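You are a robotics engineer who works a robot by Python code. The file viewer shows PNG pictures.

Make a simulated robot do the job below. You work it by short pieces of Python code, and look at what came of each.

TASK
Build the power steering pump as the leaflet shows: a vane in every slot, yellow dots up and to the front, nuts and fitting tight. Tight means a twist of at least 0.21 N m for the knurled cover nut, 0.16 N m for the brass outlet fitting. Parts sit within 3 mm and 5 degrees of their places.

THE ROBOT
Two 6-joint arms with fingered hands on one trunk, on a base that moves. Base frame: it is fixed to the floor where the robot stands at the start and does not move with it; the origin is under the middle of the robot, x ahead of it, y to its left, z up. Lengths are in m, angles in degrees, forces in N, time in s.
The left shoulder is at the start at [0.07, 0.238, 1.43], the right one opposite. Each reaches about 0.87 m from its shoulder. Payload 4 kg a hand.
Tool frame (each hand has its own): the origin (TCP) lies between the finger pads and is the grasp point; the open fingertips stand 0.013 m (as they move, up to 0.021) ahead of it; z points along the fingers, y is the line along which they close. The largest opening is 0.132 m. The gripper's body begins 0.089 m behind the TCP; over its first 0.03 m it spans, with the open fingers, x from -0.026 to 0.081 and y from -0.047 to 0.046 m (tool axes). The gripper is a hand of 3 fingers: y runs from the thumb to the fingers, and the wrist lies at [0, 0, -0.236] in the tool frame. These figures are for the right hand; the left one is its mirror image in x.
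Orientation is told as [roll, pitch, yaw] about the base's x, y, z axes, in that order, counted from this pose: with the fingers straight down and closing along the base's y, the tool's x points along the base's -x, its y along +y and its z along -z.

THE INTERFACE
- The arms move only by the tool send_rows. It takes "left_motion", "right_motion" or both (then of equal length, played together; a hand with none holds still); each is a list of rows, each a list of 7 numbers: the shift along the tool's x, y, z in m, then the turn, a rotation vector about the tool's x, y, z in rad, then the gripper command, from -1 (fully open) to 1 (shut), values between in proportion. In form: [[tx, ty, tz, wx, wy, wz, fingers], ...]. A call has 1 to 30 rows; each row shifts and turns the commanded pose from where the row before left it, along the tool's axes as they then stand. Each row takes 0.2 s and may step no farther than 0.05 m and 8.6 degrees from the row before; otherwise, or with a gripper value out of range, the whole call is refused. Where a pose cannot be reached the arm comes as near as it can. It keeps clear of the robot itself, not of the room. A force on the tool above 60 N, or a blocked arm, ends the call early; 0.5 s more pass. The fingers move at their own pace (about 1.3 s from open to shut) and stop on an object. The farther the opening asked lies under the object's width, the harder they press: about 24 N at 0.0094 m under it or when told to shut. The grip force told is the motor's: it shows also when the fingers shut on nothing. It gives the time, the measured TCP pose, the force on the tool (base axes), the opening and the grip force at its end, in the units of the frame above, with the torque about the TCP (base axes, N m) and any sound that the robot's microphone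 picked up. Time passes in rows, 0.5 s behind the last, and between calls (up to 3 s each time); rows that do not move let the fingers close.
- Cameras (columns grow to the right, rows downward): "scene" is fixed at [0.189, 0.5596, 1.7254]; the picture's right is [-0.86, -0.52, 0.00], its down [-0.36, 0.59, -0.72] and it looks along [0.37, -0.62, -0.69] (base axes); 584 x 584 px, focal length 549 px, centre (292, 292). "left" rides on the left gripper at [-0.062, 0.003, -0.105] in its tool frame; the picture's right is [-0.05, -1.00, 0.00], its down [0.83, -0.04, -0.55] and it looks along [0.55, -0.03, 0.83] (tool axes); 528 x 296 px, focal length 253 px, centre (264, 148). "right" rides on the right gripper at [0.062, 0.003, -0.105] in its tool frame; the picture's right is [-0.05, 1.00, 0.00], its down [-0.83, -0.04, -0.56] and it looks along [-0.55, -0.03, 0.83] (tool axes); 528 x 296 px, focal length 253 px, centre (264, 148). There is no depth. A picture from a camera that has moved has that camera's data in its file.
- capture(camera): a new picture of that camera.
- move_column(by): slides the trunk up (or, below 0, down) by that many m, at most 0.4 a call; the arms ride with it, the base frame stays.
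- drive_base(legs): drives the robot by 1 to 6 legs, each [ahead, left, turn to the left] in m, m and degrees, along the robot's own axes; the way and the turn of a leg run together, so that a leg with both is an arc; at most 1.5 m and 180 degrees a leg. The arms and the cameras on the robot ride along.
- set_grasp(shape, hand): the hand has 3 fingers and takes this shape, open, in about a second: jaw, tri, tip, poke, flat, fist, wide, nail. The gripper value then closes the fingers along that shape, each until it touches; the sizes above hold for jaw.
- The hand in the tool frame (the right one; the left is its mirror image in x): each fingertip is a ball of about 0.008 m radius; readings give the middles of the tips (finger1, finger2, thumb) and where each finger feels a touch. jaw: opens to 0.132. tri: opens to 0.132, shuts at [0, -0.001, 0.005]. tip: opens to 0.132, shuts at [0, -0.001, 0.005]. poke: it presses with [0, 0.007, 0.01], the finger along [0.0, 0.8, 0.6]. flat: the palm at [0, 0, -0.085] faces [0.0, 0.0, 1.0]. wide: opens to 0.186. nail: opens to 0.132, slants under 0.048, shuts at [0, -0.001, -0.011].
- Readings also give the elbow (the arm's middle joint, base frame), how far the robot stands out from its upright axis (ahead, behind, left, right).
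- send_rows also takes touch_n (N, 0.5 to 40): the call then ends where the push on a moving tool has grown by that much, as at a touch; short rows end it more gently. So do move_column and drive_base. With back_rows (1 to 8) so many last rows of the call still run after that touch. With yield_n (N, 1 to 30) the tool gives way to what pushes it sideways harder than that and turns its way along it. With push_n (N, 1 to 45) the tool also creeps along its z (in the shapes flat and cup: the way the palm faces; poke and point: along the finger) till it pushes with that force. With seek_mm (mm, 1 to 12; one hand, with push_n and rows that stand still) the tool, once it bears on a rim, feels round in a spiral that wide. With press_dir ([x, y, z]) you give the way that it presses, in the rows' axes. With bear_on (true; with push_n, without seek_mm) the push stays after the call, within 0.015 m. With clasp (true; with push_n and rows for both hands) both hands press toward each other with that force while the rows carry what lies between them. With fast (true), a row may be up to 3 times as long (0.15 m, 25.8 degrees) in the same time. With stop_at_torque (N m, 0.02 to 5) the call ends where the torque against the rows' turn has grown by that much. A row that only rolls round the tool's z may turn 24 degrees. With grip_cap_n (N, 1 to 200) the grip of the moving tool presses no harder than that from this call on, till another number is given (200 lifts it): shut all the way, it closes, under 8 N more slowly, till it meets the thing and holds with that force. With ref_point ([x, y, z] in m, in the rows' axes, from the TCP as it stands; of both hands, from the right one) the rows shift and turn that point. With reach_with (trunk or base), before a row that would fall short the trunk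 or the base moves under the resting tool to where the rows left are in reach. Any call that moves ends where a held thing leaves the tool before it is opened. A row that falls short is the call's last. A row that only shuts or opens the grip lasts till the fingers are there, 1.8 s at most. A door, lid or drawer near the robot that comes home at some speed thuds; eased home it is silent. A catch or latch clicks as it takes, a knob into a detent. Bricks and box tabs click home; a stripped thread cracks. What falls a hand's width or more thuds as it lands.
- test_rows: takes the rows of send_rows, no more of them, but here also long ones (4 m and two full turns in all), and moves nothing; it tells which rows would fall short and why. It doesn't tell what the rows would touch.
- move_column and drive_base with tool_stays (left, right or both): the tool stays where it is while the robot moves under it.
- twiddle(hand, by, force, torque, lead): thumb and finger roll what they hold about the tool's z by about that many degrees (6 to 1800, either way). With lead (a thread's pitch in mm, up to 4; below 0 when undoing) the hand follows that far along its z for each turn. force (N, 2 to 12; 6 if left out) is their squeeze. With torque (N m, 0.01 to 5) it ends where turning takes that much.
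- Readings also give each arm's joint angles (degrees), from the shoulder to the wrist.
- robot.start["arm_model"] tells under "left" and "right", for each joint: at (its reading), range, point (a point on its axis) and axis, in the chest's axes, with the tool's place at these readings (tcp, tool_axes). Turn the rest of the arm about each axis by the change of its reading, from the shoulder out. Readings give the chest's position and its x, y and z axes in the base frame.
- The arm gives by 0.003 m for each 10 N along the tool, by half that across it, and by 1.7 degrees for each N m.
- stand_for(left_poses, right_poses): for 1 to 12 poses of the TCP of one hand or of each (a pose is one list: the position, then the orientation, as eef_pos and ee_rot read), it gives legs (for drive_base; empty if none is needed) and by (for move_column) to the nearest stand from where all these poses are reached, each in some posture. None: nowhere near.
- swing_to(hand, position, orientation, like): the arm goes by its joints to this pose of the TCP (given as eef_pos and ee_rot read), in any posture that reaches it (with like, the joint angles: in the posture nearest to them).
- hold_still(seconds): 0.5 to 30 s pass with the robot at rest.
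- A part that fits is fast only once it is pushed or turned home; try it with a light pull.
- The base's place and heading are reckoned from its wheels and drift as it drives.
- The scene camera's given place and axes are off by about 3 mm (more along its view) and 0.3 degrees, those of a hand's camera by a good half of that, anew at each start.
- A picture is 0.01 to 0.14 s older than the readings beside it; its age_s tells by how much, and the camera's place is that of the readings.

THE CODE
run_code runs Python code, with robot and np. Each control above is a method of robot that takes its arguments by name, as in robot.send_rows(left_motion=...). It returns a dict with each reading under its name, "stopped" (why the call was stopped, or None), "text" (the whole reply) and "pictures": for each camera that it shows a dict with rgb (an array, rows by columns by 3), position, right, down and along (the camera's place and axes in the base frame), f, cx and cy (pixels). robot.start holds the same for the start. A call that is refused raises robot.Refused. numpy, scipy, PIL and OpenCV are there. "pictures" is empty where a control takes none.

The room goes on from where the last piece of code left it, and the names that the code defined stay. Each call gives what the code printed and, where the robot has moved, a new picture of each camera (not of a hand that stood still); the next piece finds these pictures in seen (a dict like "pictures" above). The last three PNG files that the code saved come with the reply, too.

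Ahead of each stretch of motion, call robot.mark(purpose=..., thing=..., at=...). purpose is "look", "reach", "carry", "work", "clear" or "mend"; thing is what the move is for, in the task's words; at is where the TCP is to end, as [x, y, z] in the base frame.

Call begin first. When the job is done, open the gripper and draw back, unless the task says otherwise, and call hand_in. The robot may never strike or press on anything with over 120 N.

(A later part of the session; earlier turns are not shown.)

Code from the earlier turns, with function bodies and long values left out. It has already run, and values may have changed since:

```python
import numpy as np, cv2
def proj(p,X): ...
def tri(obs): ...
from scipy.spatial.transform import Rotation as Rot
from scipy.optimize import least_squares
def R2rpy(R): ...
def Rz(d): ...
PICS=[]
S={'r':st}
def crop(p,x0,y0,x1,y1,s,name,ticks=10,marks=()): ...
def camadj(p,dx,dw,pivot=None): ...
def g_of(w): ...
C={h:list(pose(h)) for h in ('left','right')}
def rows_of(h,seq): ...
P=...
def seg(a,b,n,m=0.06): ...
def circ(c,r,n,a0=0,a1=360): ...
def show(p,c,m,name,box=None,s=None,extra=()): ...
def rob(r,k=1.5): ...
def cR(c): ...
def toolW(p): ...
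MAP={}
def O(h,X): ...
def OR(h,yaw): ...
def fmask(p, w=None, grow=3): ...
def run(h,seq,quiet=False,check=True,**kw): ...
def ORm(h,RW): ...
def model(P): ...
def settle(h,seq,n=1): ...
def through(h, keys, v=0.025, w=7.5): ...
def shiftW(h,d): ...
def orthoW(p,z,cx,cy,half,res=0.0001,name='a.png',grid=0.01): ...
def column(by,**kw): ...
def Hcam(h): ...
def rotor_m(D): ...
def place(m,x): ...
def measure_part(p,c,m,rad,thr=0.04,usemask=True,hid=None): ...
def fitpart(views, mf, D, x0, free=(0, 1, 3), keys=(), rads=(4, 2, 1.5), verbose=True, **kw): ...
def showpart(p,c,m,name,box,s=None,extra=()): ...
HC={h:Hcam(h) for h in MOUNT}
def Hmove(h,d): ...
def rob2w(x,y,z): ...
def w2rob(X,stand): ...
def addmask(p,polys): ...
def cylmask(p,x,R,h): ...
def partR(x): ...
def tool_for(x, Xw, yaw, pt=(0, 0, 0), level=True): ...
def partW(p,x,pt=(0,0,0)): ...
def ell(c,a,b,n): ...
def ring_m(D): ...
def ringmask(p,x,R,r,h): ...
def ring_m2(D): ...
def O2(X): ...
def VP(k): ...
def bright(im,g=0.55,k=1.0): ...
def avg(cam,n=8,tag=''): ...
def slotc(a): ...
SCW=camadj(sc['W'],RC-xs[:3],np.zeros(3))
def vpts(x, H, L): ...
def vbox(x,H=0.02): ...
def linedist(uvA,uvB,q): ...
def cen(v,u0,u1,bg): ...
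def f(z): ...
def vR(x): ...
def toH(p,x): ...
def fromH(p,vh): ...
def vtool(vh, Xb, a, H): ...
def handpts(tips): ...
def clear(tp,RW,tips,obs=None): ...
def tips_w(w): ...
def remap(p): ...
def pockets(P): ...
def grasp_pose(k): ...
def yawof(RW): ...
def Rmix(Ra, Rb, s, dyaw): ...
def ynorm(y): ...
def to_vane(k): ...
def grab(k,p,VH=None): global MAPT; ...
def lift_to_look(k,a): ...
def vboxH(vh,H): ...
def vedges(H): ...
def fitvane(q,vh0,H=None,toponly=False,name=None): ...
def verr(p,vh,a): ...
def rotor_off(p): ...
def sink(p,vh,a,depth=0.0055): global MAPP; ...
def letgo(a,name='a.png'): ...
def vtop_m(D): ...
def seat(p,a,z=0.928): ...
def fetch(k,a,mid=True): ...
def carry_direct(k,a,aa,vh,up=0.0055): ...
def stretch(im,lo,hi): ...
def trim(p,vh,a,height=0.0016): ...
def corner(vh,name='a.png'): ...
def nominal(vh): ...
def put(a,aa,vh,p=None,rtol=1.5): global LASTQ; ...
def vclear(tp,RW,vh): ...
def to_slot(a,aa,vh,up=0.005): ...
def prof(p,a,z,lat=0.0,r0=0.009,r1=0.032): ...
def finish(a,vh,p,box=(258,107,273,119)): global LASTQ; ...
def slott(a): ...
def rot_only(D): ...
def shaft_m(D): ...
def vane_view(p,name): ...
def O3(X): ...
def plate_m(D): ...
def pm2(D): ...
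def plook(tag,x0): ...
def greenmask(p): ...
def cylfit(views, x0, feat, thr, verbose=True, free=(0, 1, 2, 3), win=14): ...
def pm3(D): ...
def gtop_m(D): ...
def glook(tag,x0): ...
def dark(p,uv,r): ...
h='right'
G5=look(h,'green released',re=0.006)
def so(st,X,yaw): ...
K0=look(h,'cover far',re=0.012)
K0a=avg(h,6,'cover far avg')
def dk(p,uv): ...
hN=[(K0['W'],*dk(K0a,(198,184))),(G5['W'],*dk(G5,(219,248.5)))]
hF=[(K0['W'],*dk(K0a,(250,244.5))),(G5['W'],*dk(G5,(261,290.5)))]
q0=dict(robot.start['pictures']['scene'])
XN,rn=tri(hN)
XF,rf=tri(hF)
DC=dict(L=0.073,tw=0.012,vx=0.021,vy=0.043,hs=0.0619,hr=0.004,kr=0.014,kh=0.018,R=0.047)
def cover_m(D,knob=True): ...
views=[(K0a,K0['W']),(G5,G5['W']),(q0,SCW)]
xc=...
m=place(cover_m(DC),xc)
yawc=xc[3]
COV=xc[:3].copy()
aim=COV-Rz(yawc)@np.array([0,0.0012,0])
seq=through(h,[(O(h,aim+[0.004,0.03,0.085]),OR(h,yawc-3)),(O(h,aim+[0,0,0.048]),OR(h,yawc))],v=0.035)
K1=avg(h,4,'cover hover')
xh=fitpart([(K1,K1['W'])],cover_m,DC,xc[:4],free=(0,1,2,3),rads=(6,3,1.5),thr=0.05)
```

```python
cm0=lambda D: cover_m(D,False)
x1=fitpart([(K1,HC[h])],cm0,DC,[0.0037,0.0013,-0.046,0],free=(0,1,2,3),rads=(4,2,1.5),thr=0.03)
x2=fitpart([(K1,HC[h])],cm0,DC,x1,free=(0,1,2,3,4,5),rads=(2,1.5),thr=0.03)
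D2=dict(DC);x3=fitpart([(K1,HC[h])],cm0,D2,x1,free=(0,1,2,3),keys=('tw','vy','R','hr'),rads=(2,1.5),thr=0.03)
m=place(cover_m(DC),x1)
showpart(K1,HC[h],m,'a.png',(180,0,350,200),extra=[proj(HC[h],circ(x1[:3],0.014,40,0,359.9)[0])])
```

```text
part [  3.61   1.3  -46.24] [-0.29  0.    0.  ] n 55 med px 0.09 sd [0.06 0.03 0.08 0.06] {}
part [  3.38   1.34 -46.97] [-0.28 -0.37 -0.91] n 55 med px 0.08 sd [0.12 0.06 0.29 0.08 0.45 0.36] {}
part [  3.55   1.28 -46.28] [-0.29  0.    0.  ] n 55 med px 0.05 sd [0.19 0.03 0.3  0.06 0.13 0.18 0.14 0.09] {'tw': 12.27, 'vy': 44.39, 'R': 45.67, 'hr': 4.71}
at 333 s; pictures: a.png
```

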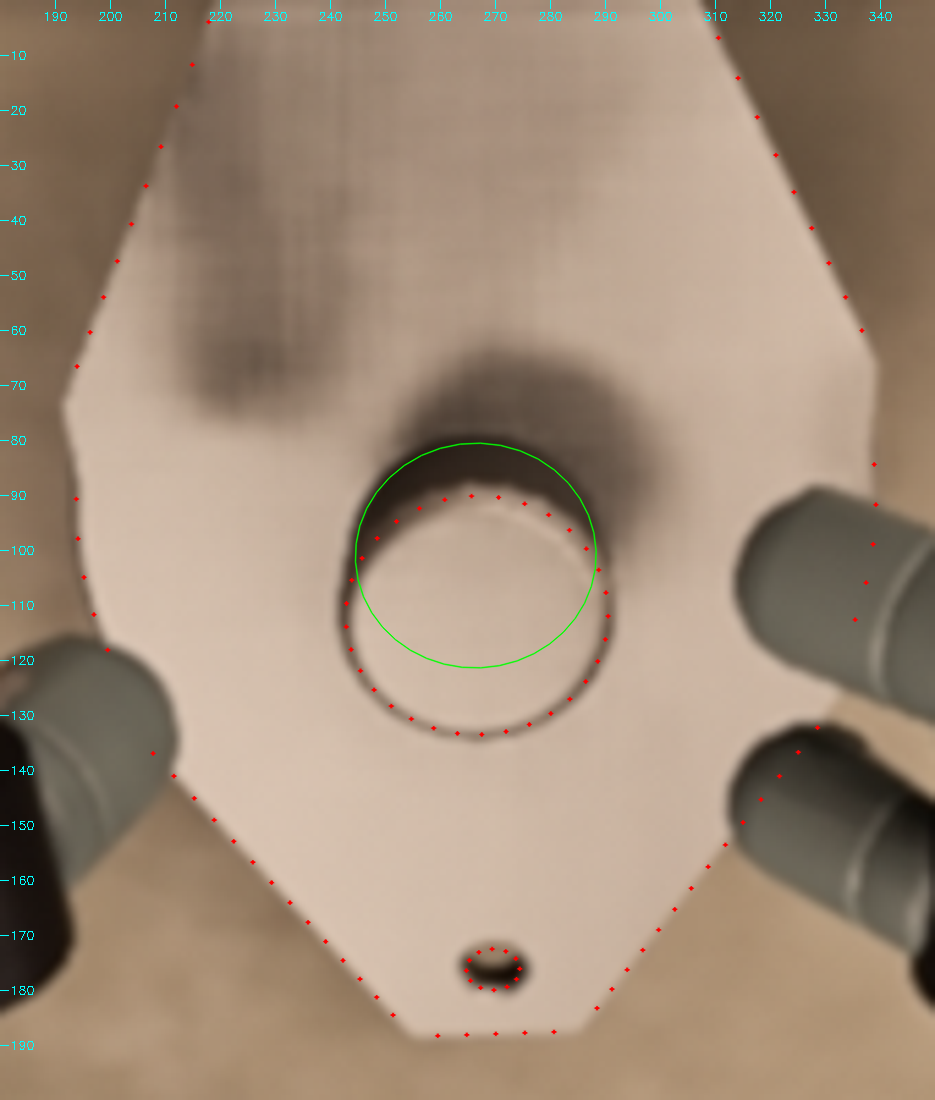

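```python
DC.update(hr=0.0045,R=0.0458,tw=0.0122)
R0=C[h][1];pt=Hmove(h,[0.0033,0.0001,-0.0312])
pa=pt+[0,0,0.02];pb=pt+[0,0,0.009]
run(h,[(pa,R0,g_of(0.047)),(pb,R0,g_of(0.043))],quiet=True)
run(h,[(pt+[0,0,0.004],R0,g_of(0.042)),(pt,R0,g_of(0.042))],touch_n=3)
K2=avg(h,4,'at cover');fmask(K2)
x1=fitpart([(K2,HC[h])],cm0,DC,[0.0,0.0013,-0.0155,0],free=(0,1,2,3),rads=(5,2,1.5),thr=0.03)
showpart(K2,HC[h],place(cover_m(DC),x1),'a.png',(130,0,400,240),extra=[proj(HC[h],circ(x1[:3],0.014,40,0,359.9)[0])])
```

```text
t 335.0 right [ 0.5136 -0.4169  0.9338] [0.0, -0.1, -67.5] F [-0.1, 0.4, 0.0] T [0.0, 0.02, -0.01] w 0.0422 g 0.0 stop: None
   meas-cmd mm [0.9 2.5 1.3] deg [-0.09 -0.04  0.05] q [-7.6, 53.0, 0.0, 70.2, 56.8, -71.0, -38.7]
part [  0.3   -0.72 -16.41] [-0.19  0.    0.  ] n 48 med px 0.11 sd [0.06 0.03 0.07 0.05] {}
at 335 s; pictures: scene, right, a.png
```

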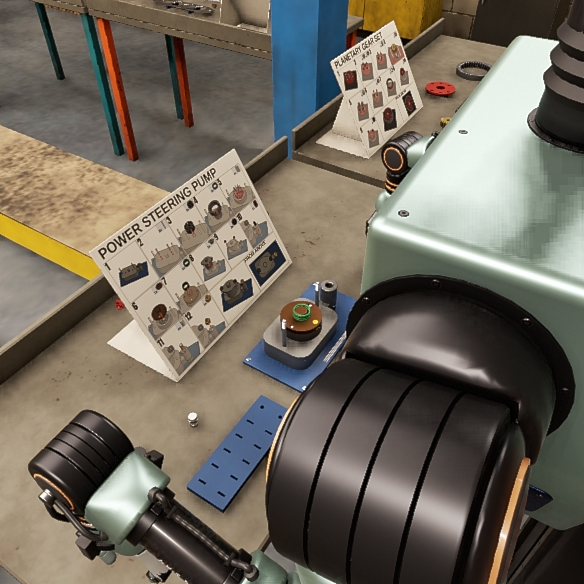

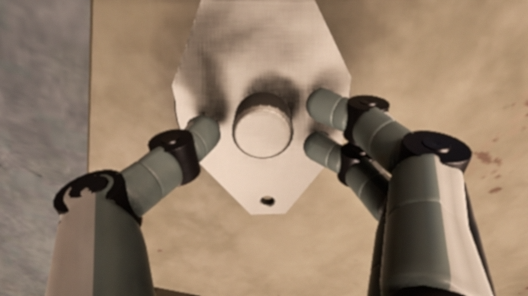

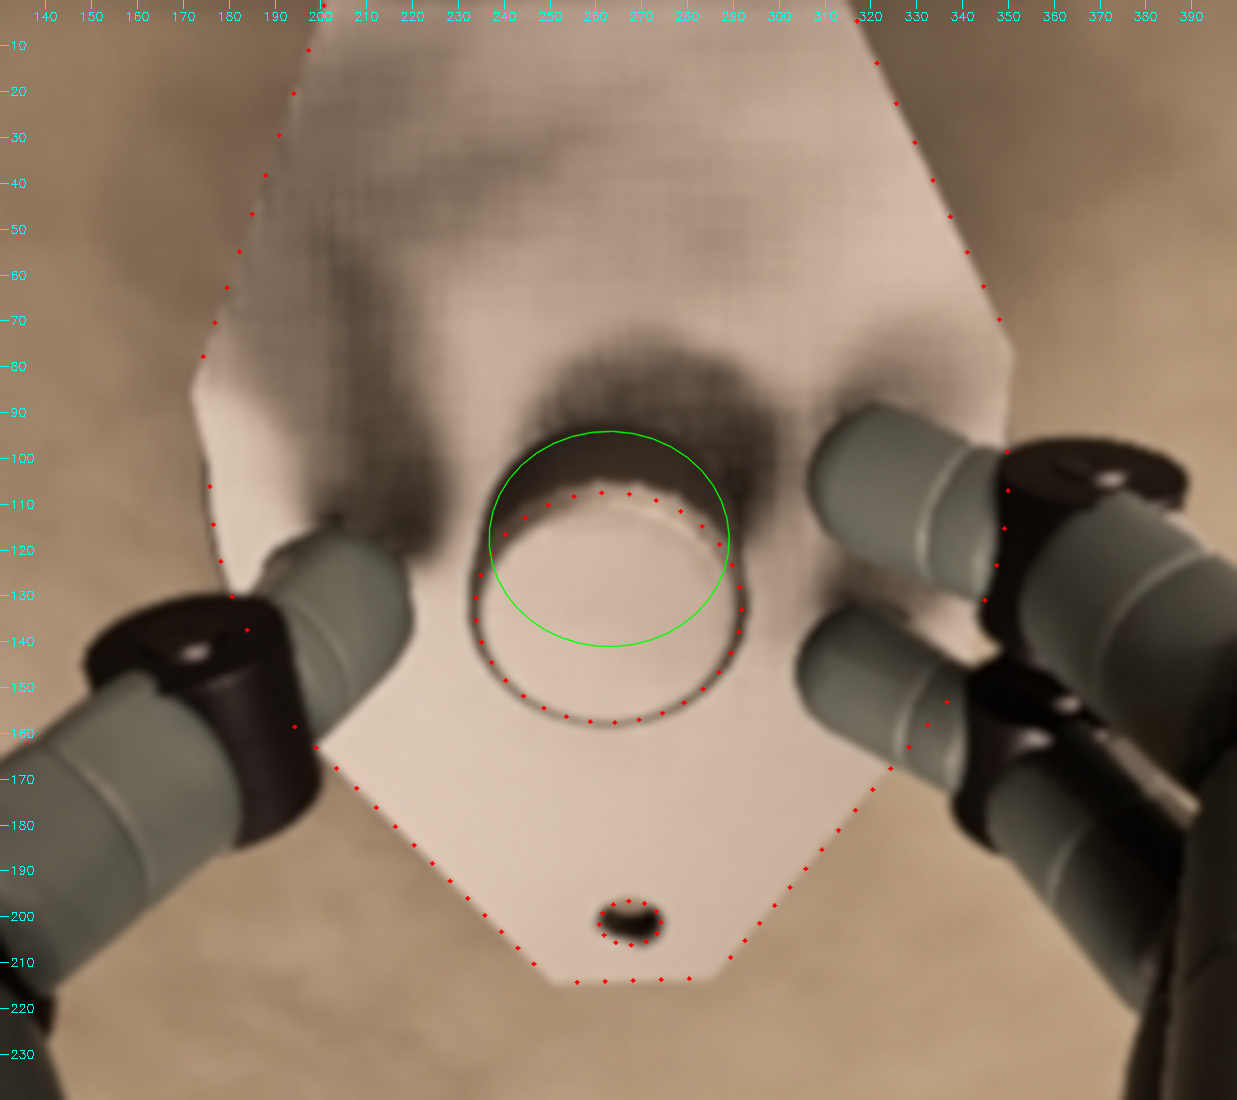

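```python
pt=Hmove(h,[0.0002,-0.0015,-0.0010])
run(h,[(pt,R0,g_of(0.036)),(pt,R0,g_of(0.033)),(pt,R0,1.0),(pt,R0,1.0)],grip_cap_n=24)
print(S['r']['right_fingertips'],S['r']['right_touch'])
robot.mark(purpose='carry',thing='cover',at=list(map(float,O(h,[0,0.0012,0.978]))))
run(h,[(pt+[0,0,dz],R0,1.0) for dz in (0.004,0.012,0.022,0.03,0.03,0.03)])
K3=avg(h,4,'cover held');fmask(K3)
x1=fitpart([(K3,HC[h])],cm0,DC,[0.0,0.001,-0.0158,0],free=(0,1,2,3,4,5),rads=(6,3,1.5),thr=0.03)
showpart(K3,HC[h],place(cover_m(DC),x1),'a.png',(130,0,400,240))
```

```text
t 336.9 right [ 0.5129 -0.4169  0.9323] [0.0, -0.2, -67.4] F [0.1, 0.0, -0.5] T [0.03, -0.03, 0.02] w 0.0211 g 17.0 stop: None
   meas-cmd mm [1.5 3.2 0.8] deg [-0.18 -0.08  0.15] q [-8.0, 53.2, 0.0, 70.3, 57.0, -70.6, -38.7]
[[0.0119, 0.0186, 0.0056], [-0.0118, 0.0184, 0.0052], [-0.0005, -0.0183, 0.0032]] [[0.0088, 0.0151, 0.0057], [-0.0076, 0.014, 0.0042], [0.0007, -0.0136, 0.0041]]
t 338.2 right [ 0.5119 -0.4202  0.9635] [0.0, -0.2, -67.5] F [0.3, -0.1, -3.2] T [-0.03, 0.02, 0.02] w 0.0217 g 23.5 stop: None
   meas-cmd mm [ 0.5 -0.1  2. ] deg [-0.18 -0.08  0.05] q [-12.1, 59.0, 0.0, 76.0, 62.2, -71.0, -34.7]
part [  0.12   1.33 -16.1 ] [-1.26 -2.02 -1.29] n 41 med px 0.09 sd [0.16 0.07 0.24 0.06 0.38 0.31] {}
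at 338 s; pictures: scene, right, a.png
```

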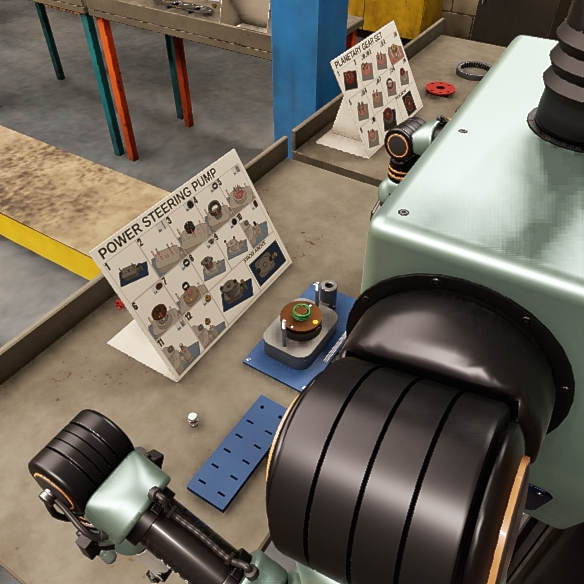

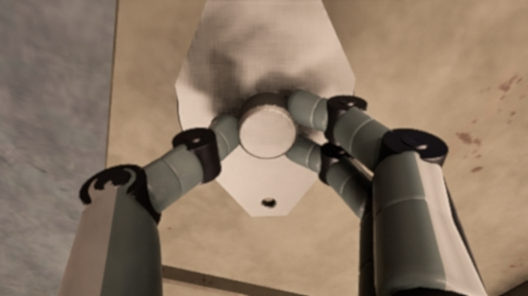

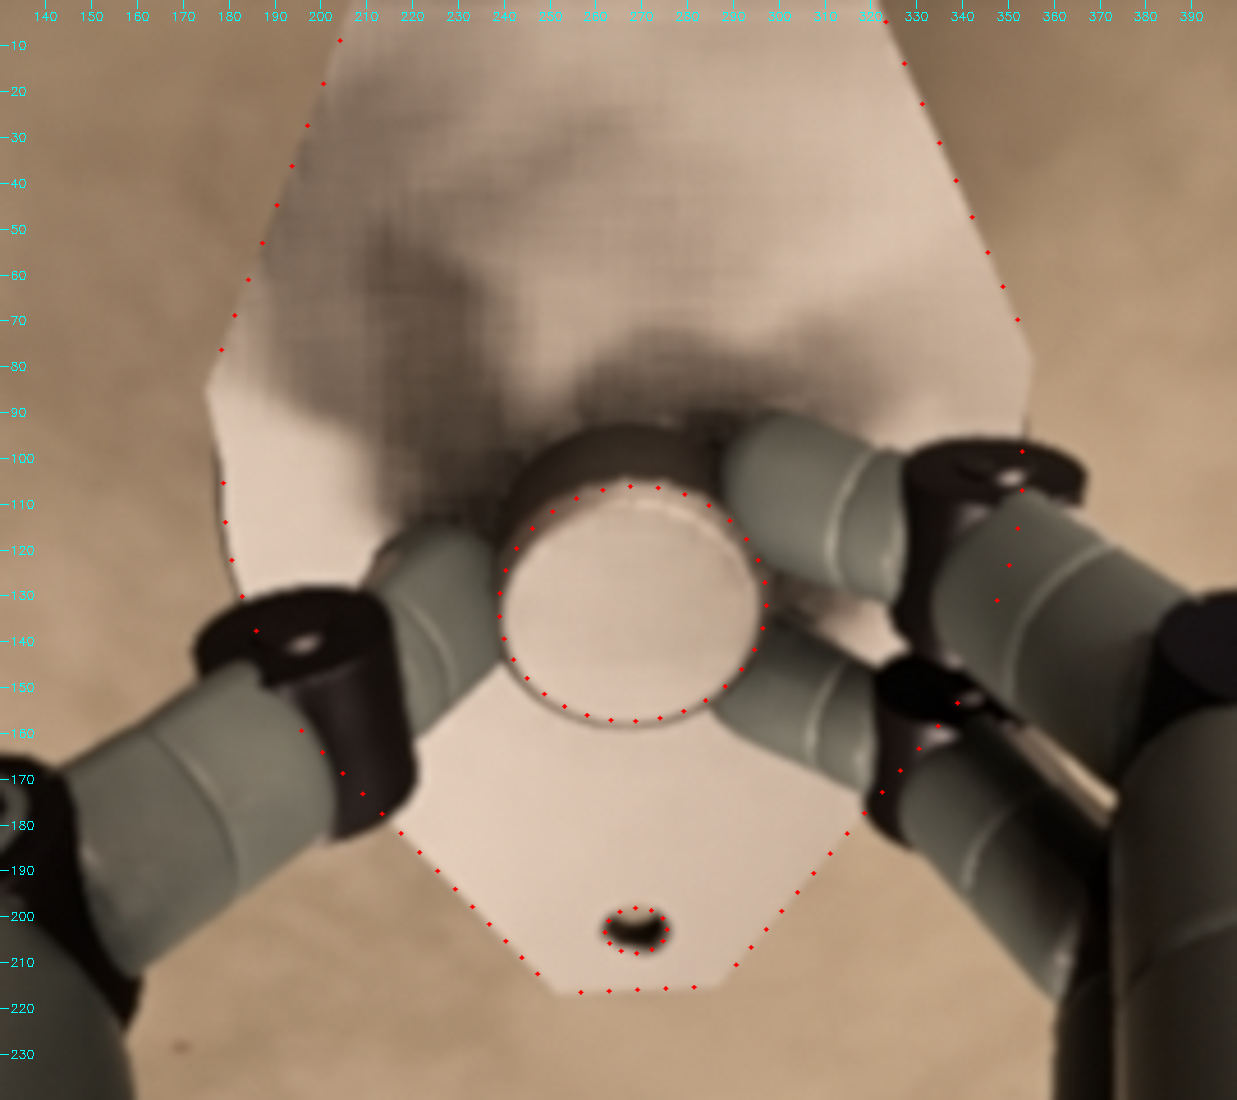

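```python
xb=fitpart([(K2,HC[h])],cm0,DC,[0.0003,-0.0007,-0.0164,0],free=(0,1,2,3,4,5),rads=(3,1.5),thr=0.03)
xcv=x1.copy();xcv[4]-=-0.3;xcv[5]-=-0.7
xcv=fitpart([(K3,HC[h])],cm0,DC,xcv,free=(0,1,2,3),rads=(2,1.5),thr=0.03)
HCOV=0.0553
tp,RW=tool_for(xcv,[0,0.0012,0.966+HCOV],-90);print(tp,R2rpy(RW))
Rf=ORm(h,RW);zc=tp[2]+0.003
keys=[(O(h,[-0.056,-0.27,1.0]),Rmix(C[h][1],Rf,0.2,-23.5)),(O(h,[-0.068,-0.17,1.035]),Rmix(C[h][1],Rf,0.6,-23.5)),(O(h,[-0.072,-0.07,zc]),Rf),(O(h,[-0.062,-0.02,zc]),Rf),(O(h,[-0.035,-0.001,zc]),Rf),(O(h,tp),Rf)]
seq=through(h,keys,v=0.028)
Wp=np.array([Rz(-MAP[h][0])@(s[0]-MAP[h][1]) for s in seq]);print(np.c_[Wp,np.hypot(Wp[:,0],Wp[:,1]+0.0607)-0.0505,Wp[:,2]-0.0714].round(3))
print(robot.test_rows(right_motion=rows_of(h,seq))['text'])
```

```text
part [  0.08  -0.69 -16.83] [-0.14 -0.37 -0.58] n 49 med px 0.09 sd [0.13 0.05 0.21 0.05 0.26 0.28] {}
part [  0.42   1.3  -15.57] [-1.26 -1.72 -0.59] n 42 med px 0.11 sd [0.07 0.03 0.07 0.06] {}
[-0.0018  0.0014  1.0368] [  1.7204   0.5892 -88.7182]
[[-0.053 -0.299  0.972  0.194  0.901]
 [-0.055 -0.281  0.992  0.176  0.921]
 [-0.057 -0.258  1.007  0.155  0.935]
 [-0.061 -0.234  1.018  0.133  0.947]
 [-0.065 -0.208  1.027  0.111  0.956]
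 [-0.067 -0.182  1.034  0.088  0.962]
 [-0.069 -0.155  1.036  0.066  0.965]
 [-0.07  -0.128  1.038  0.046  0.967]
 [-0.071 -0.101  1.039  0.031  0.968]
 [-0.072 -0.073  1.04   0.022  0.968]
 [-0.07  -0.046  1.04   0.021  0.968]
 [-0.062 -0.02   1.04   0.024  0.968]
 [-0.042 -0.003  1.04   0.021  0.968]
 [-0.015  0.001  1.038  0.013  0.967]
 [-0.002  0.001  1.037  0.012  0.965]]
every row is in reach
right fingertips at the last pose, as now bent (base frame): [[0.592, -0.101, 1.033], [0.591, -0.125, 1.033], [0.555, -0.112, 1.034]]
at 338 s; pictures: scene
```

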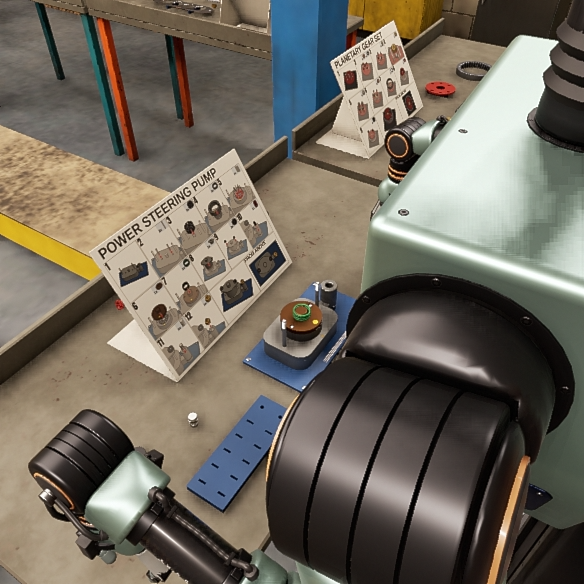

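```python
Sref=avg('scene',10,'before cover')
run(h,settle(h,seq))
K4=avg(h,4,'cover over pump');fmask(K4)
x1=fitpart([(K4,HC[h])],cm0,DC,xcv,free=(0,1,2,3,4,5),rads=(3,1.5),thr=0.03)
S4=avg('scene',10,'cover over pump')
xs=fitpart([(S4,SCW)],cm0,DC,[0,0.0012,1.0213,-90],free=(0,1,3),rads=(2.5,1.5),thr=0.04)
showpart(S4,SCW,place(cover_m(DC),xs),'b.png',(250,240,360,380))
show(K4,K4['W'],model(P),'a.png')
```

```text
t 342.1 right [ 0.5726 -0.1115  1.0394] [1.7, 0.4, -90.7] F [0.8, -0.4, -3.2] T [0.01, -0.01, -0.01] w 0.0218 g 24.2 stop: None
   meas-cmd mm [-1.2  2.5  2.1] deg [-0.19  0.02  0.25] q [0.4, 16.5, 0.0, 114.1, 18.1, -111.6, 8.5]
part [  0.     1.17 -16.5 ] [-1.36 -2.04 -2.03] n 46 med px 0.10 sd [0.16 0.06 0.23 0.05 0.35 0.33] {}
part [  -0.29    1.69 1021.3 ] [-89.71   0.     0.  ] n 91 med px 0.22 sd [0.1  0.13 0.14] {}
at 342 s; pictures: scene, right, b.png, a.png
```

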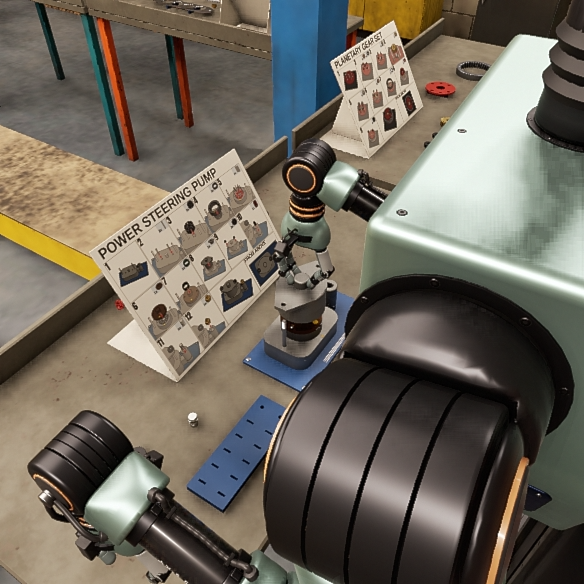

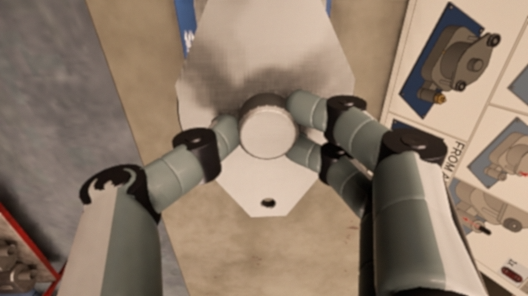

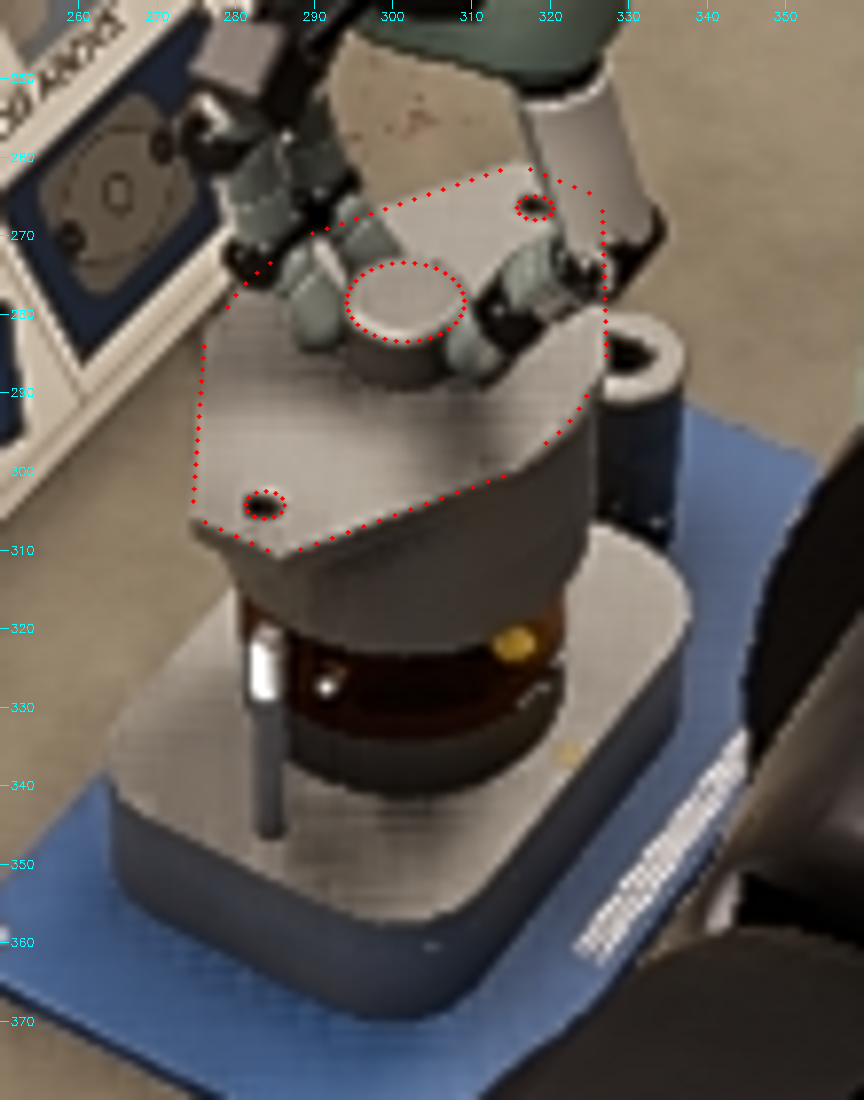

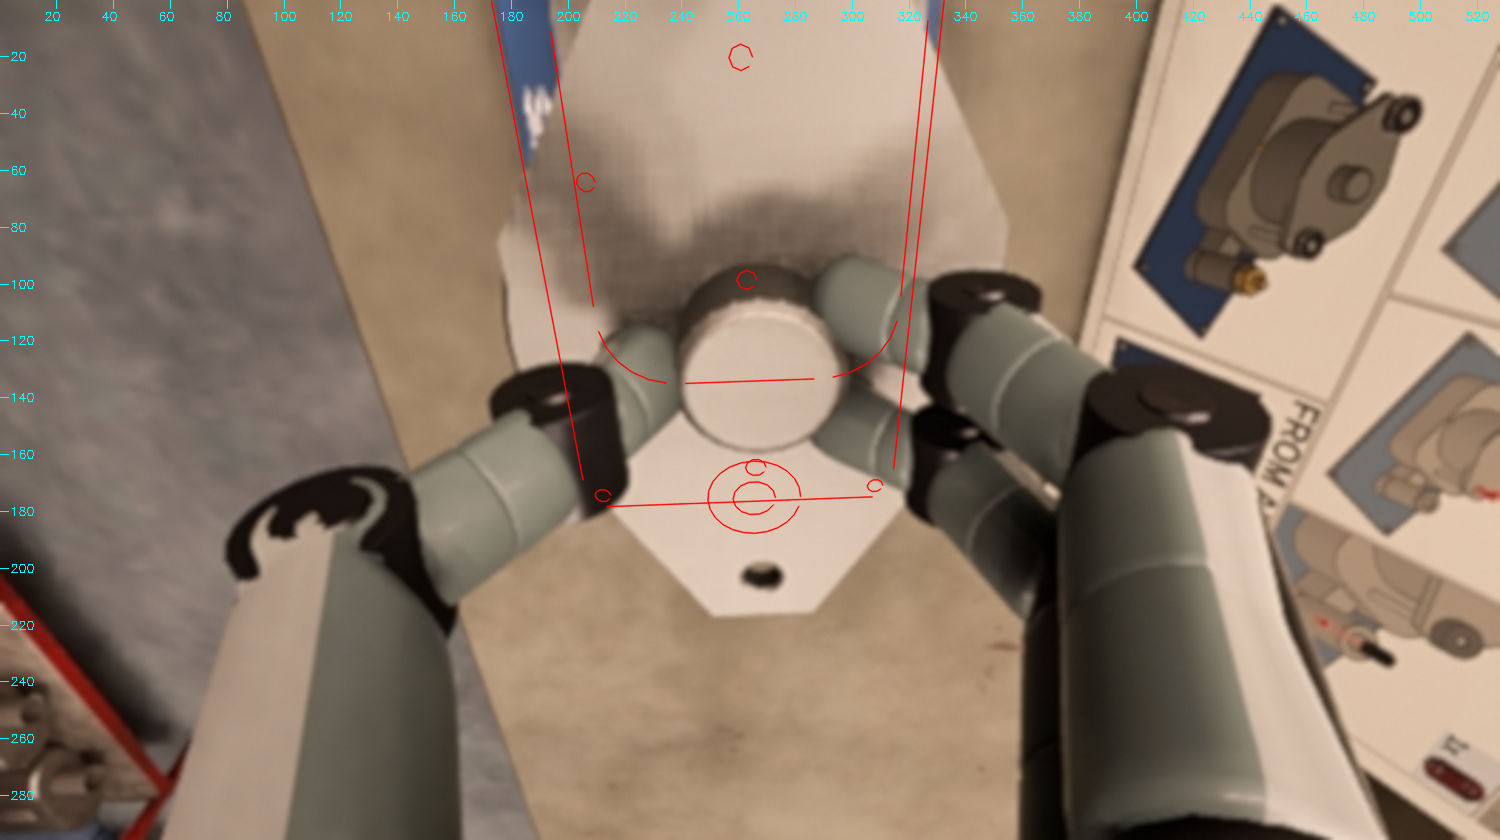

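```python
from scipy.ndimage import gaussian_filter,map_coordinates
def gray(p,s=0.8):
    k='_g%g'%s
    if k not in p: p[k]=gaussian_filter(np.log(np.array(p['rgb'],float).mean(-1)+25),s)
    return p[k]
def samp(im,uv): return map_coordinates(im,[uv[:,1]-.5,uv[:,0]-.5],order=1,mode='nearest')
def rays(c,uv):
    d=c['along']+((uv[:,0]-c['cx'])/c['f'])[:,None]*c['right']+((uv[:,1]-c['cy'])/c['f'])[:,None]*c['down'];return d
def onplane(c,uv,pl):
    # leaflet plane: x = a + b*y + c*(z-0.86)
    n=np.array([1,-pl[1],-pl[2]]);k=pl[0]-pl[2]*0.86;d=rays(c,uv);return c['position']+d*((k-c['position']@n)/(d@n))[:,None]
def hp(p,s): return gray(p,s)-gray(p,6)
def pick(p,sel,thr=0.03):
    g=np.hypot(*np.gradient(gray(p)));v,u=np.nonzero((g>thr)&(cv2.dilate(p['mask'],np.ones((9,9),np.uint8))==0));uv=np.c_[u,v]+.5
    ok=(u>4)&(u<523)&(v>4)&(v<291);uv=uv[ok];return uv[sel(uv)]
def vis(p,uv):
    ok=(uv[:,0]>6)&(uv[:,0]<522)&(uv[:,1]>6)&(uv[:,1]<290);mk=cv2.dilate(p['mask'],np.ones((9,9),np.uint8))
    return ok&(mk[np.clip(uv[:,1].astype(int),0,295),np.clip(uv[:,0].astype(int),0,527)]==0)
LP=np.array([0.146,0,0.55])
def selL(uv):
    X=onplane(G5['W'],uv,LP);return (uv[:,0]>380)&(X[:,2]>0.868)&(X[:,1]>-0.19)
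uvL=pick(G5,selL);print(len(uvL))
refs=[K0a,PICS[194],PICS[195]]
for s in (3,1.5,0.8):
    oks=[vis(q,proj(q['W'],onplane(G5['W'],uvL,LP))) for q in refs]
    f=lambda z: np.concatenate([samp(hp(q,s),proj(q['W'],onplane(G5['W'],uvL[ok],LP+z*[1e-3,1e-2,1e-2])))-samp(hp(G5,s),uvL[ok]) for q,ok in zip(refs,oks)])
    r=least_squares(f,np.zeros(3),diff_step=None,x_scale=1,jac=lambda z:np.stack([(f(z+0.1*e)-f(z-0.1*e))/0.2 for e in np.eye(3)],1),loss='soft_l1',f_scale=0.05);LP=LP+r.x*[1e-3,1e-2,1e-2];print(s,LP,np.sqrt((r.fun**2).mean()),[o.sum() for o in oks])
```

```text
4440
3 [0.1463 0.0141 0.502 ] 0.03102498146833534 [np.int64(0), np.int64(1746), np.int64(1072)]
1.5 [0.1462 0.0131 0.5068] 0.04674414626232131 [np.int64(0), np.int64(1739), np.int64(1052)]
0.8 [0.1459 0.0094 0.5114] 0.05273459300675399 [np.int64(0), np.int64(1739), np.int64(1056)]
at 342 s; pictures: none, as the robot has not moved
```

```python
def onzs(c,uv,z):
    d=rays(c,uv);return c['position']+d*((z-c['position'][2])/d[:,2])[:,None]
def refpts(p):
    c=p['W'];out=[]
    def sL(uv):
        X=onplane(c,uv,LP);return (uv[:,0]>370)&(X[:,2]>0.864)&(X[:,1]>-0.19)&(X[:,2]<1.1)
    uv=pick(p,sL);out.append((uv,onplane(c,uv,LP)))
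    def sT(uv):
        X=onzs(c,uv,0.86);return (X[:,0]>-0.19)&(X[:,0]<-0.16)&(X[:,1]>-0.4)
    uv=pick(p,sT,0.015);out.append((uv,onzs(c,uv,0.86)))
    def sB(uv):
        X=onzs(c,uv,P['pz']);return (((X[:,0]>-0.085)&(X[:,0]<-0.068))|((X[:,0]>0.067)&(X[:,0]<0.073)))&(X[:,1]>-0.15)
    uv=pick(p,sB,0.02);out.append((uv,onzs(c,uv,P['pz'])))
    return out
def register(q,refs,tilt=0.3,scales=(2,1.2,0.8)):
    c0=q['W'];c=c0
    for s in scales:
        data=[]
        for p in refs:
            for j,(uv,X) in enumerate(refpts(p)):
                ok=vis(q,proj(c,X))
                if ok.sum()>10: data.append((X[ok],samp(hp(p,s),uv[ok]),[0.35,1.5,1.0][j]))
        im=hp(q,s);cb=c
        def f(z):
            cc=camadj(cb,z[:3]*1e-3,z[3:]*3e-3);A=cR(cc)@cR(c0).T
            return np.concatenate([w*rob((samp(im,proj(cc,X))-I)/0.1,1) for X,I,w in data]+[cv2.Rodrigues(A)[0].ravel()/np.radians([tilt,tilt,0.5]),(cc['position']-c0['position'])/0.003])
        r=least_squares(f,np.zeros(6),jac=lambda z:np.stack([(f(z+0.1*e)-f(z-0.1*e))/0.2 for e in np.eye(6)],1));c=camadj(cb,r.x[:3]*1e-3,r.x[3:]*3e-3)
    print('reg n',[len(d[0]) for d in data],'d',((c['position']-c0['position'])*1000).round(2),'rot',np.degrees(cv2.Rodrigues(cR(c)@cR(c0).T)[0].ravel()).round(2),'sd',np.sqrt(np.diag(np.linalg.inv(r.jac.T@r.jac))).round(2),'rms',np.sqrt((r.fun**2).mean()).round(3))
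    q['W']=c
def covmask(p,x):
    L,tw,vx,vy=0.075,0.013,0.02,0.047
    V=np.array([(L,-tw,0),(L,tw,0),(vx,vy,0),(-vx,vy,0),(-L,tw,0),(-L,-tw,0),(-vx,-vy,0),(vx,-vy,0)])@partR(x).T+x[:3]
    addmask(p,[proj(HC[h],V)])
xk=fitpart([(K4,HC[h])],cm0,DC,xcv,free=(0,1,2,3),rads=(2,1.5),thr=0.03)
covmask(K4,xk);K4['Wm']=K4['W']
register(K4,[G5]);print(toolW(K4)[0],R2rpy(toolW(K4)[1]));print(partW(K4,xk),partW(K4,x1),partW(K4,xk,(0,0,-HCOV))[0])
```

```text
part [  0.67   1.18 -15.5 ] [-1.39 -1.72 -0.59] n 45 med px 0.18 sd [0.06 0.03 0.07 0.05] {}
reg n [4390, 849, 189] d [-0.6   1.65  2.96] rot [ 0.23 -0.18 -0.2 ] sd [0.54 0.42 0.12 0.52 0.47 0.29] rms 0.175
[-0.0023  0.0035  1.0395] [  1.8844   0.6284 -88.6594]
(array([-0.0006,  0.003 ,  1.0241]), array([  0.163 ,   0.0432, -90.0672])) (array([-0.0005,  0.0037,  1.0231]), array([ -0.1173,  -1.4056, -90.0827])) [-0.0004  0.0031  0.9688]
at 342 s; pictures: none, as the robot has not moved
```

```python
def cm_s(D):
    m=cm0(D);m['bot']=(*circ((0,0,-HCOV),D['Rb'],20,215,300),-1,None);return m
DC['Rb']=0.047
K4b=dict(K4);fmask(K4b)
S4['mask']=np.zeros((584,584),np.uint8);addmask(S4,[np.array([(270,255),(300,255),(301,272),(292,286),(277,280)]),np.array([(315,250),(336,268),(330,282),(310,291),(306,282),(320,266)])])
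def cm2(D): return cm0(D)
xj=fitpart([(K4b,K4['W']),(S4,SCW)],cm0,DC,[-0.0006,0.0033,1.0236,-90],free=(0,1,2,3,4,5),rads=(2,1.5),thr=0.03)
m=place(cover_m(DC),xj)
bot=circ((0,0,-HCOV),0.047,60,0,359.9)[0]@partR(xj).T+xj[:3]
showpart(S4,SCW,m,'b.png',(265,255,345,350),extra=[proj(SCW,bot),proj(SCW,circ((0,0.0012,0.938),0.042,60,0,359.9)[0]),proj(SCW,circ((0,0.0631,0.979),0.003,20,0,359.9)[0])])
x0c=fitpart([(K0a,K0['W']),(G5,G5['W']),(q0,SCW)],cm0,DC,xc,free=(0,1,2,3),rads=(1.5,),thr=0.05)
showpart(K0a,K0['W'],place(cm0(DC),x0c),'a.png',(170,150,280,260),extra=[proj(K0['W'],circ((*x0c[:2],0.86),r_,60,0,359.9)[0]) for r_ in (0.047,0.049)])
```

```text
part [  -0.68    3.38 1023.47] [-90.06  -0.77  -0.62] n 104 med px 0.17 sd [0.05 0.06 0.08 0.05 0.09 0.25] {}
part [ -51.35 -302.67  915.31] [-65.34   0.     0.  ] n 268 med px 0.10 sd [0.04 0.15 0.11 0.07] {}
at 342 s; pictures: b.png, a.png
```

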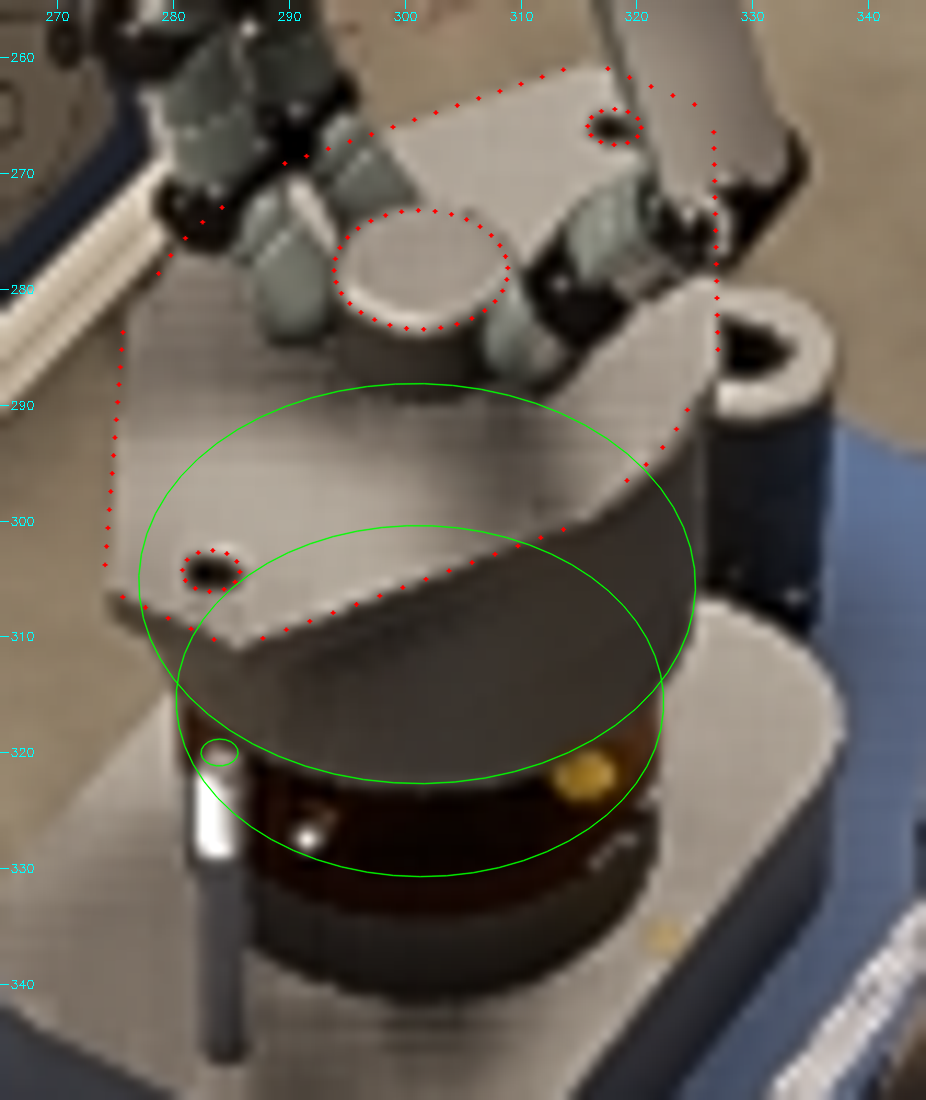

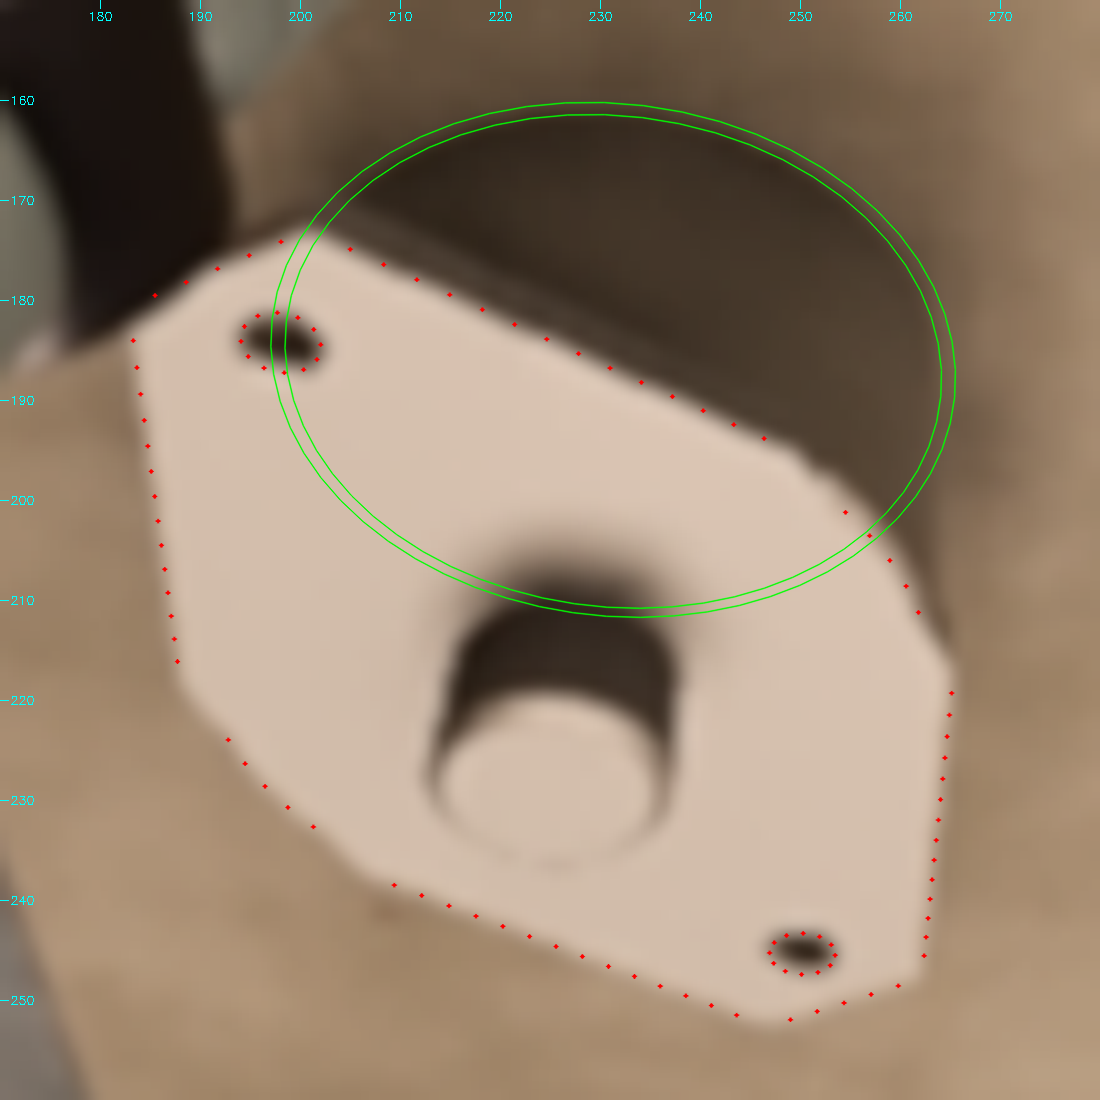

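```python
def corr(h,p,Xnow,Xgoal,rot=(0,0,0)):
    # new command: the held point now at Xnow (W) goes to Xgoal, turned by rot (deg about W axes)
    tp=toolW(p)[0];Rr=Rot.from_euler('xyz',rot,degrees=True).as_matrix();tpn=np.array(Xgoal)+Rr@(tp-np.array(Xnow));M=Rz(MAP[h][0])
    return C[h][0]+M@(tpn-tp),M@Rr@M.T@C[h][1]
pn,Rn=corr(h,K4,xj[:3],[-0.0001,0.0013,0.9993],(0.5,0.4,0))
p0=C[h][0].copy()
seq=[(np.r_[p0[:2]+(pn-p0)[:2]*a,p0[2]+(pn-p0)[2]*b],Rn,1.0) for a,b in ((0.7,0.25),(1,0.55),(1,0.85),(1,1),(1,1))]
run(h,seq,touch_n=3)
def covmeas(tag,z):
    K=avg(h,4,tag);fmask(K);xk=fitpart([(K,HC[h])],cm0,DC,xcv,free=(0,1,2,3,4,5),rads=(3,1.5),thr=0.03);Kb=dict(K);Kb['mask']=K['mask'].copy();covmask(K,xk)
    register(K,[G5,PICS[195]]);print(toolW(K)[0],R2rpy(toolW(K)[1]));Xw,e=partW(K,xk);print(Xw,e)
    Sx=avg('scene',10,tag);d=proj(SCW,Xw)-proj(SCW,xj[:3]);Sx['mask']=cv2.warpAffine(S4['mask'],np.float32([[1,0,d[0]],[0,1,d[1]]]),(584,584))
    x=fitpart([(Kb,K['W']),(Sx,SCW)],cm0,DC,[*Xw,e[2]],free=(0,1,2,3,4,5),rads=(3,2,1.5),thr=0.03)
    bot=circ((0,0,-HCOV),0.047,60,0,359.9)[0]@partR(x).T+x[:3]
    showpart(Sx,SCW,place(cover_m(DC),x),'b.png',(255,255,345,365),extra=[proj(SCW,bot),proj(SCW,circ((0,0.0631,0.979),0.003,20,0,359.9)[0])])
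    return K,x
K5,x5=covmeas('cover low',0.9993)
```

```text
t 343.5 right [ 0.5739 -0.114   1.0145] [1.3, 0.8, -90.7] F [-0.4, 0.0, -3.4] T [0.02, -0.01, -0.05] w 0.0211 g 23.6 stop: None
   meas-cmd mm [-0.5  2.2  1.4] deg [-0.3   0.04  0.26] q [-0.7, 16.0, 0.0, 110.4, 17.6, -107.3, 7.2]
part [  0.16   0.96 -16.56] [-1.44 -1.55 -1.93] n 46 med px 0.09 sd [0.15 0.06 0.24 0.05 0.37 0.32] {}
reg n [4189, 849, 266, 2194, 1014, 469] d [-0.09  2.33  1.69] rot [ 0.11 -0.02 -0.13] sd [0.25 0.3  0.09 0.41 0.23 0.16] rms 0.249
[-0.0013  0.0017  1.0142] [  1.3221   0.91   -88.5897]
[0.0001 0.0019 0.9977] [ -0.2048  -1.0227 -90.0772]
part [ -0.13   1.76 997.75] [-90.1   -0.87  -0.84] n 96 med px 0.25 sd [0.05 0.07 0.1  0.05 0.11 0.29] {}
at 344 s; pictures: scene, right, b.png
```

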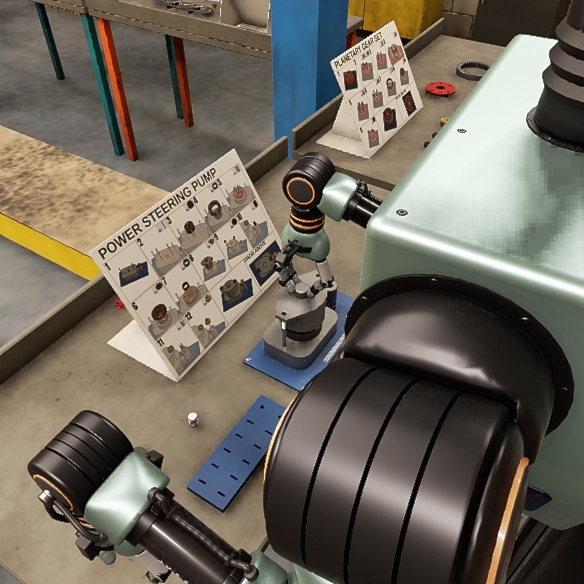

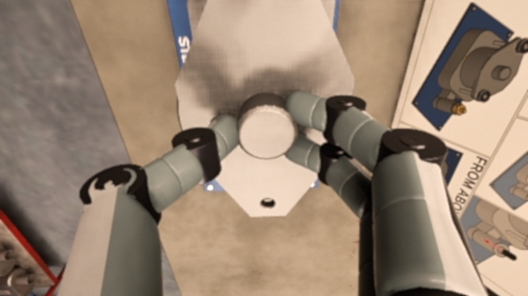

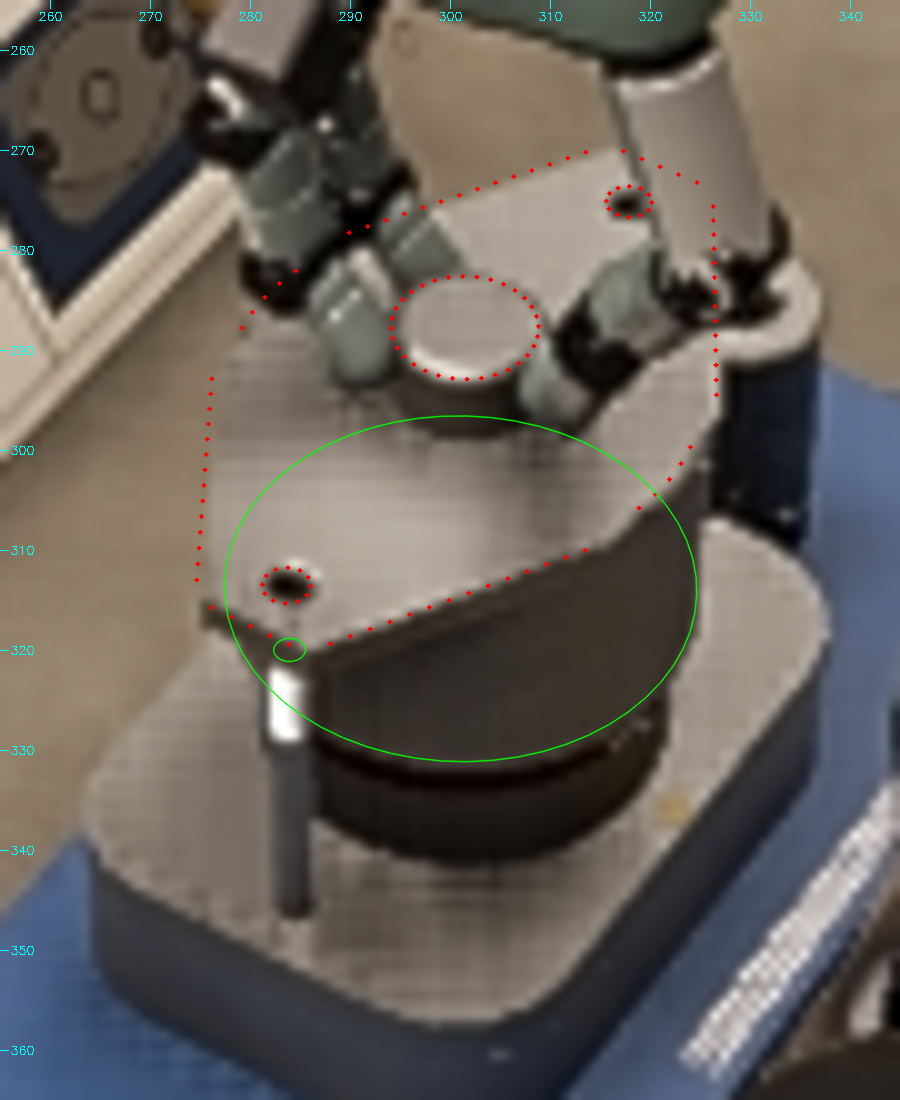

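```python
p0=shiftW(h,[-0.0001,-0.0003,0]);R0=C[h][1]
seq=[(p0-[0,0,dz],R0,1.0) for dz in np.r_[np.arange(0.003,0.0301,0.003),0.032,0.034,0.036,0.038,0.040]]
run(h,seq,touch_n=6)
K6,x6=covmeas('cover down',0.963)
crop(K6,130,0,400,240,4.5,'a.png')
```

```text
t 347.0 right [ 0.5742 -0.1153  0.9794] [1.3, 0.8, -90.7] F [0.7, 2.3, -3.4] T [-0.01, 0.02, 0.03] w 0.0207 g 24.2 stop: stopped in row 15 (right hand): the force on the tool changed by as much as was asked; the commanded pose now lies on the row's line, as far along as the tool got
   meas-cmd mm [-0.4  2.   1.5] deg [-0.3   0.04  0.26] q [-1.8, 14.7, 0.0, 105.4, 15.8, -101.5, 5.3]
    ["stopped in row 15 (right hand): the force on the tool changed by as much as was asked; the commanded pose now lies on the row's line, as far along as the tool got"]
part [  0.03   0.76 -16.31] [-1.83 -0.88 -1.61] n 39 med px 0.13 sd [0.19 0.07 0.29 0.06 0.46 0.4 ] {}
reg n [2347, 842, 430, 2176, 1021, 816] d [-0.15  0.77  3.4 ] rot [ 0.53 -0.06  0.02] sd [0.16 0.25 0.08 0.4  0.16 0.12] rms 0.316
[-0.0009 -0.0002  0.9803] [  1.3707   1.3291 -88.4455]
[0.0002 0.0002 0.964 ] [  0.5011  -0.267  -90.3137]
part [  0.1    0.4  963.71] [-90.36  -0.64  -1.1 ] n 78 med px 0.15 sd [0.05 0.07 0.1  0.06 0.11 0.3 ] {}
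at 347 s; pictures: scene, right, b.png, a.png
```

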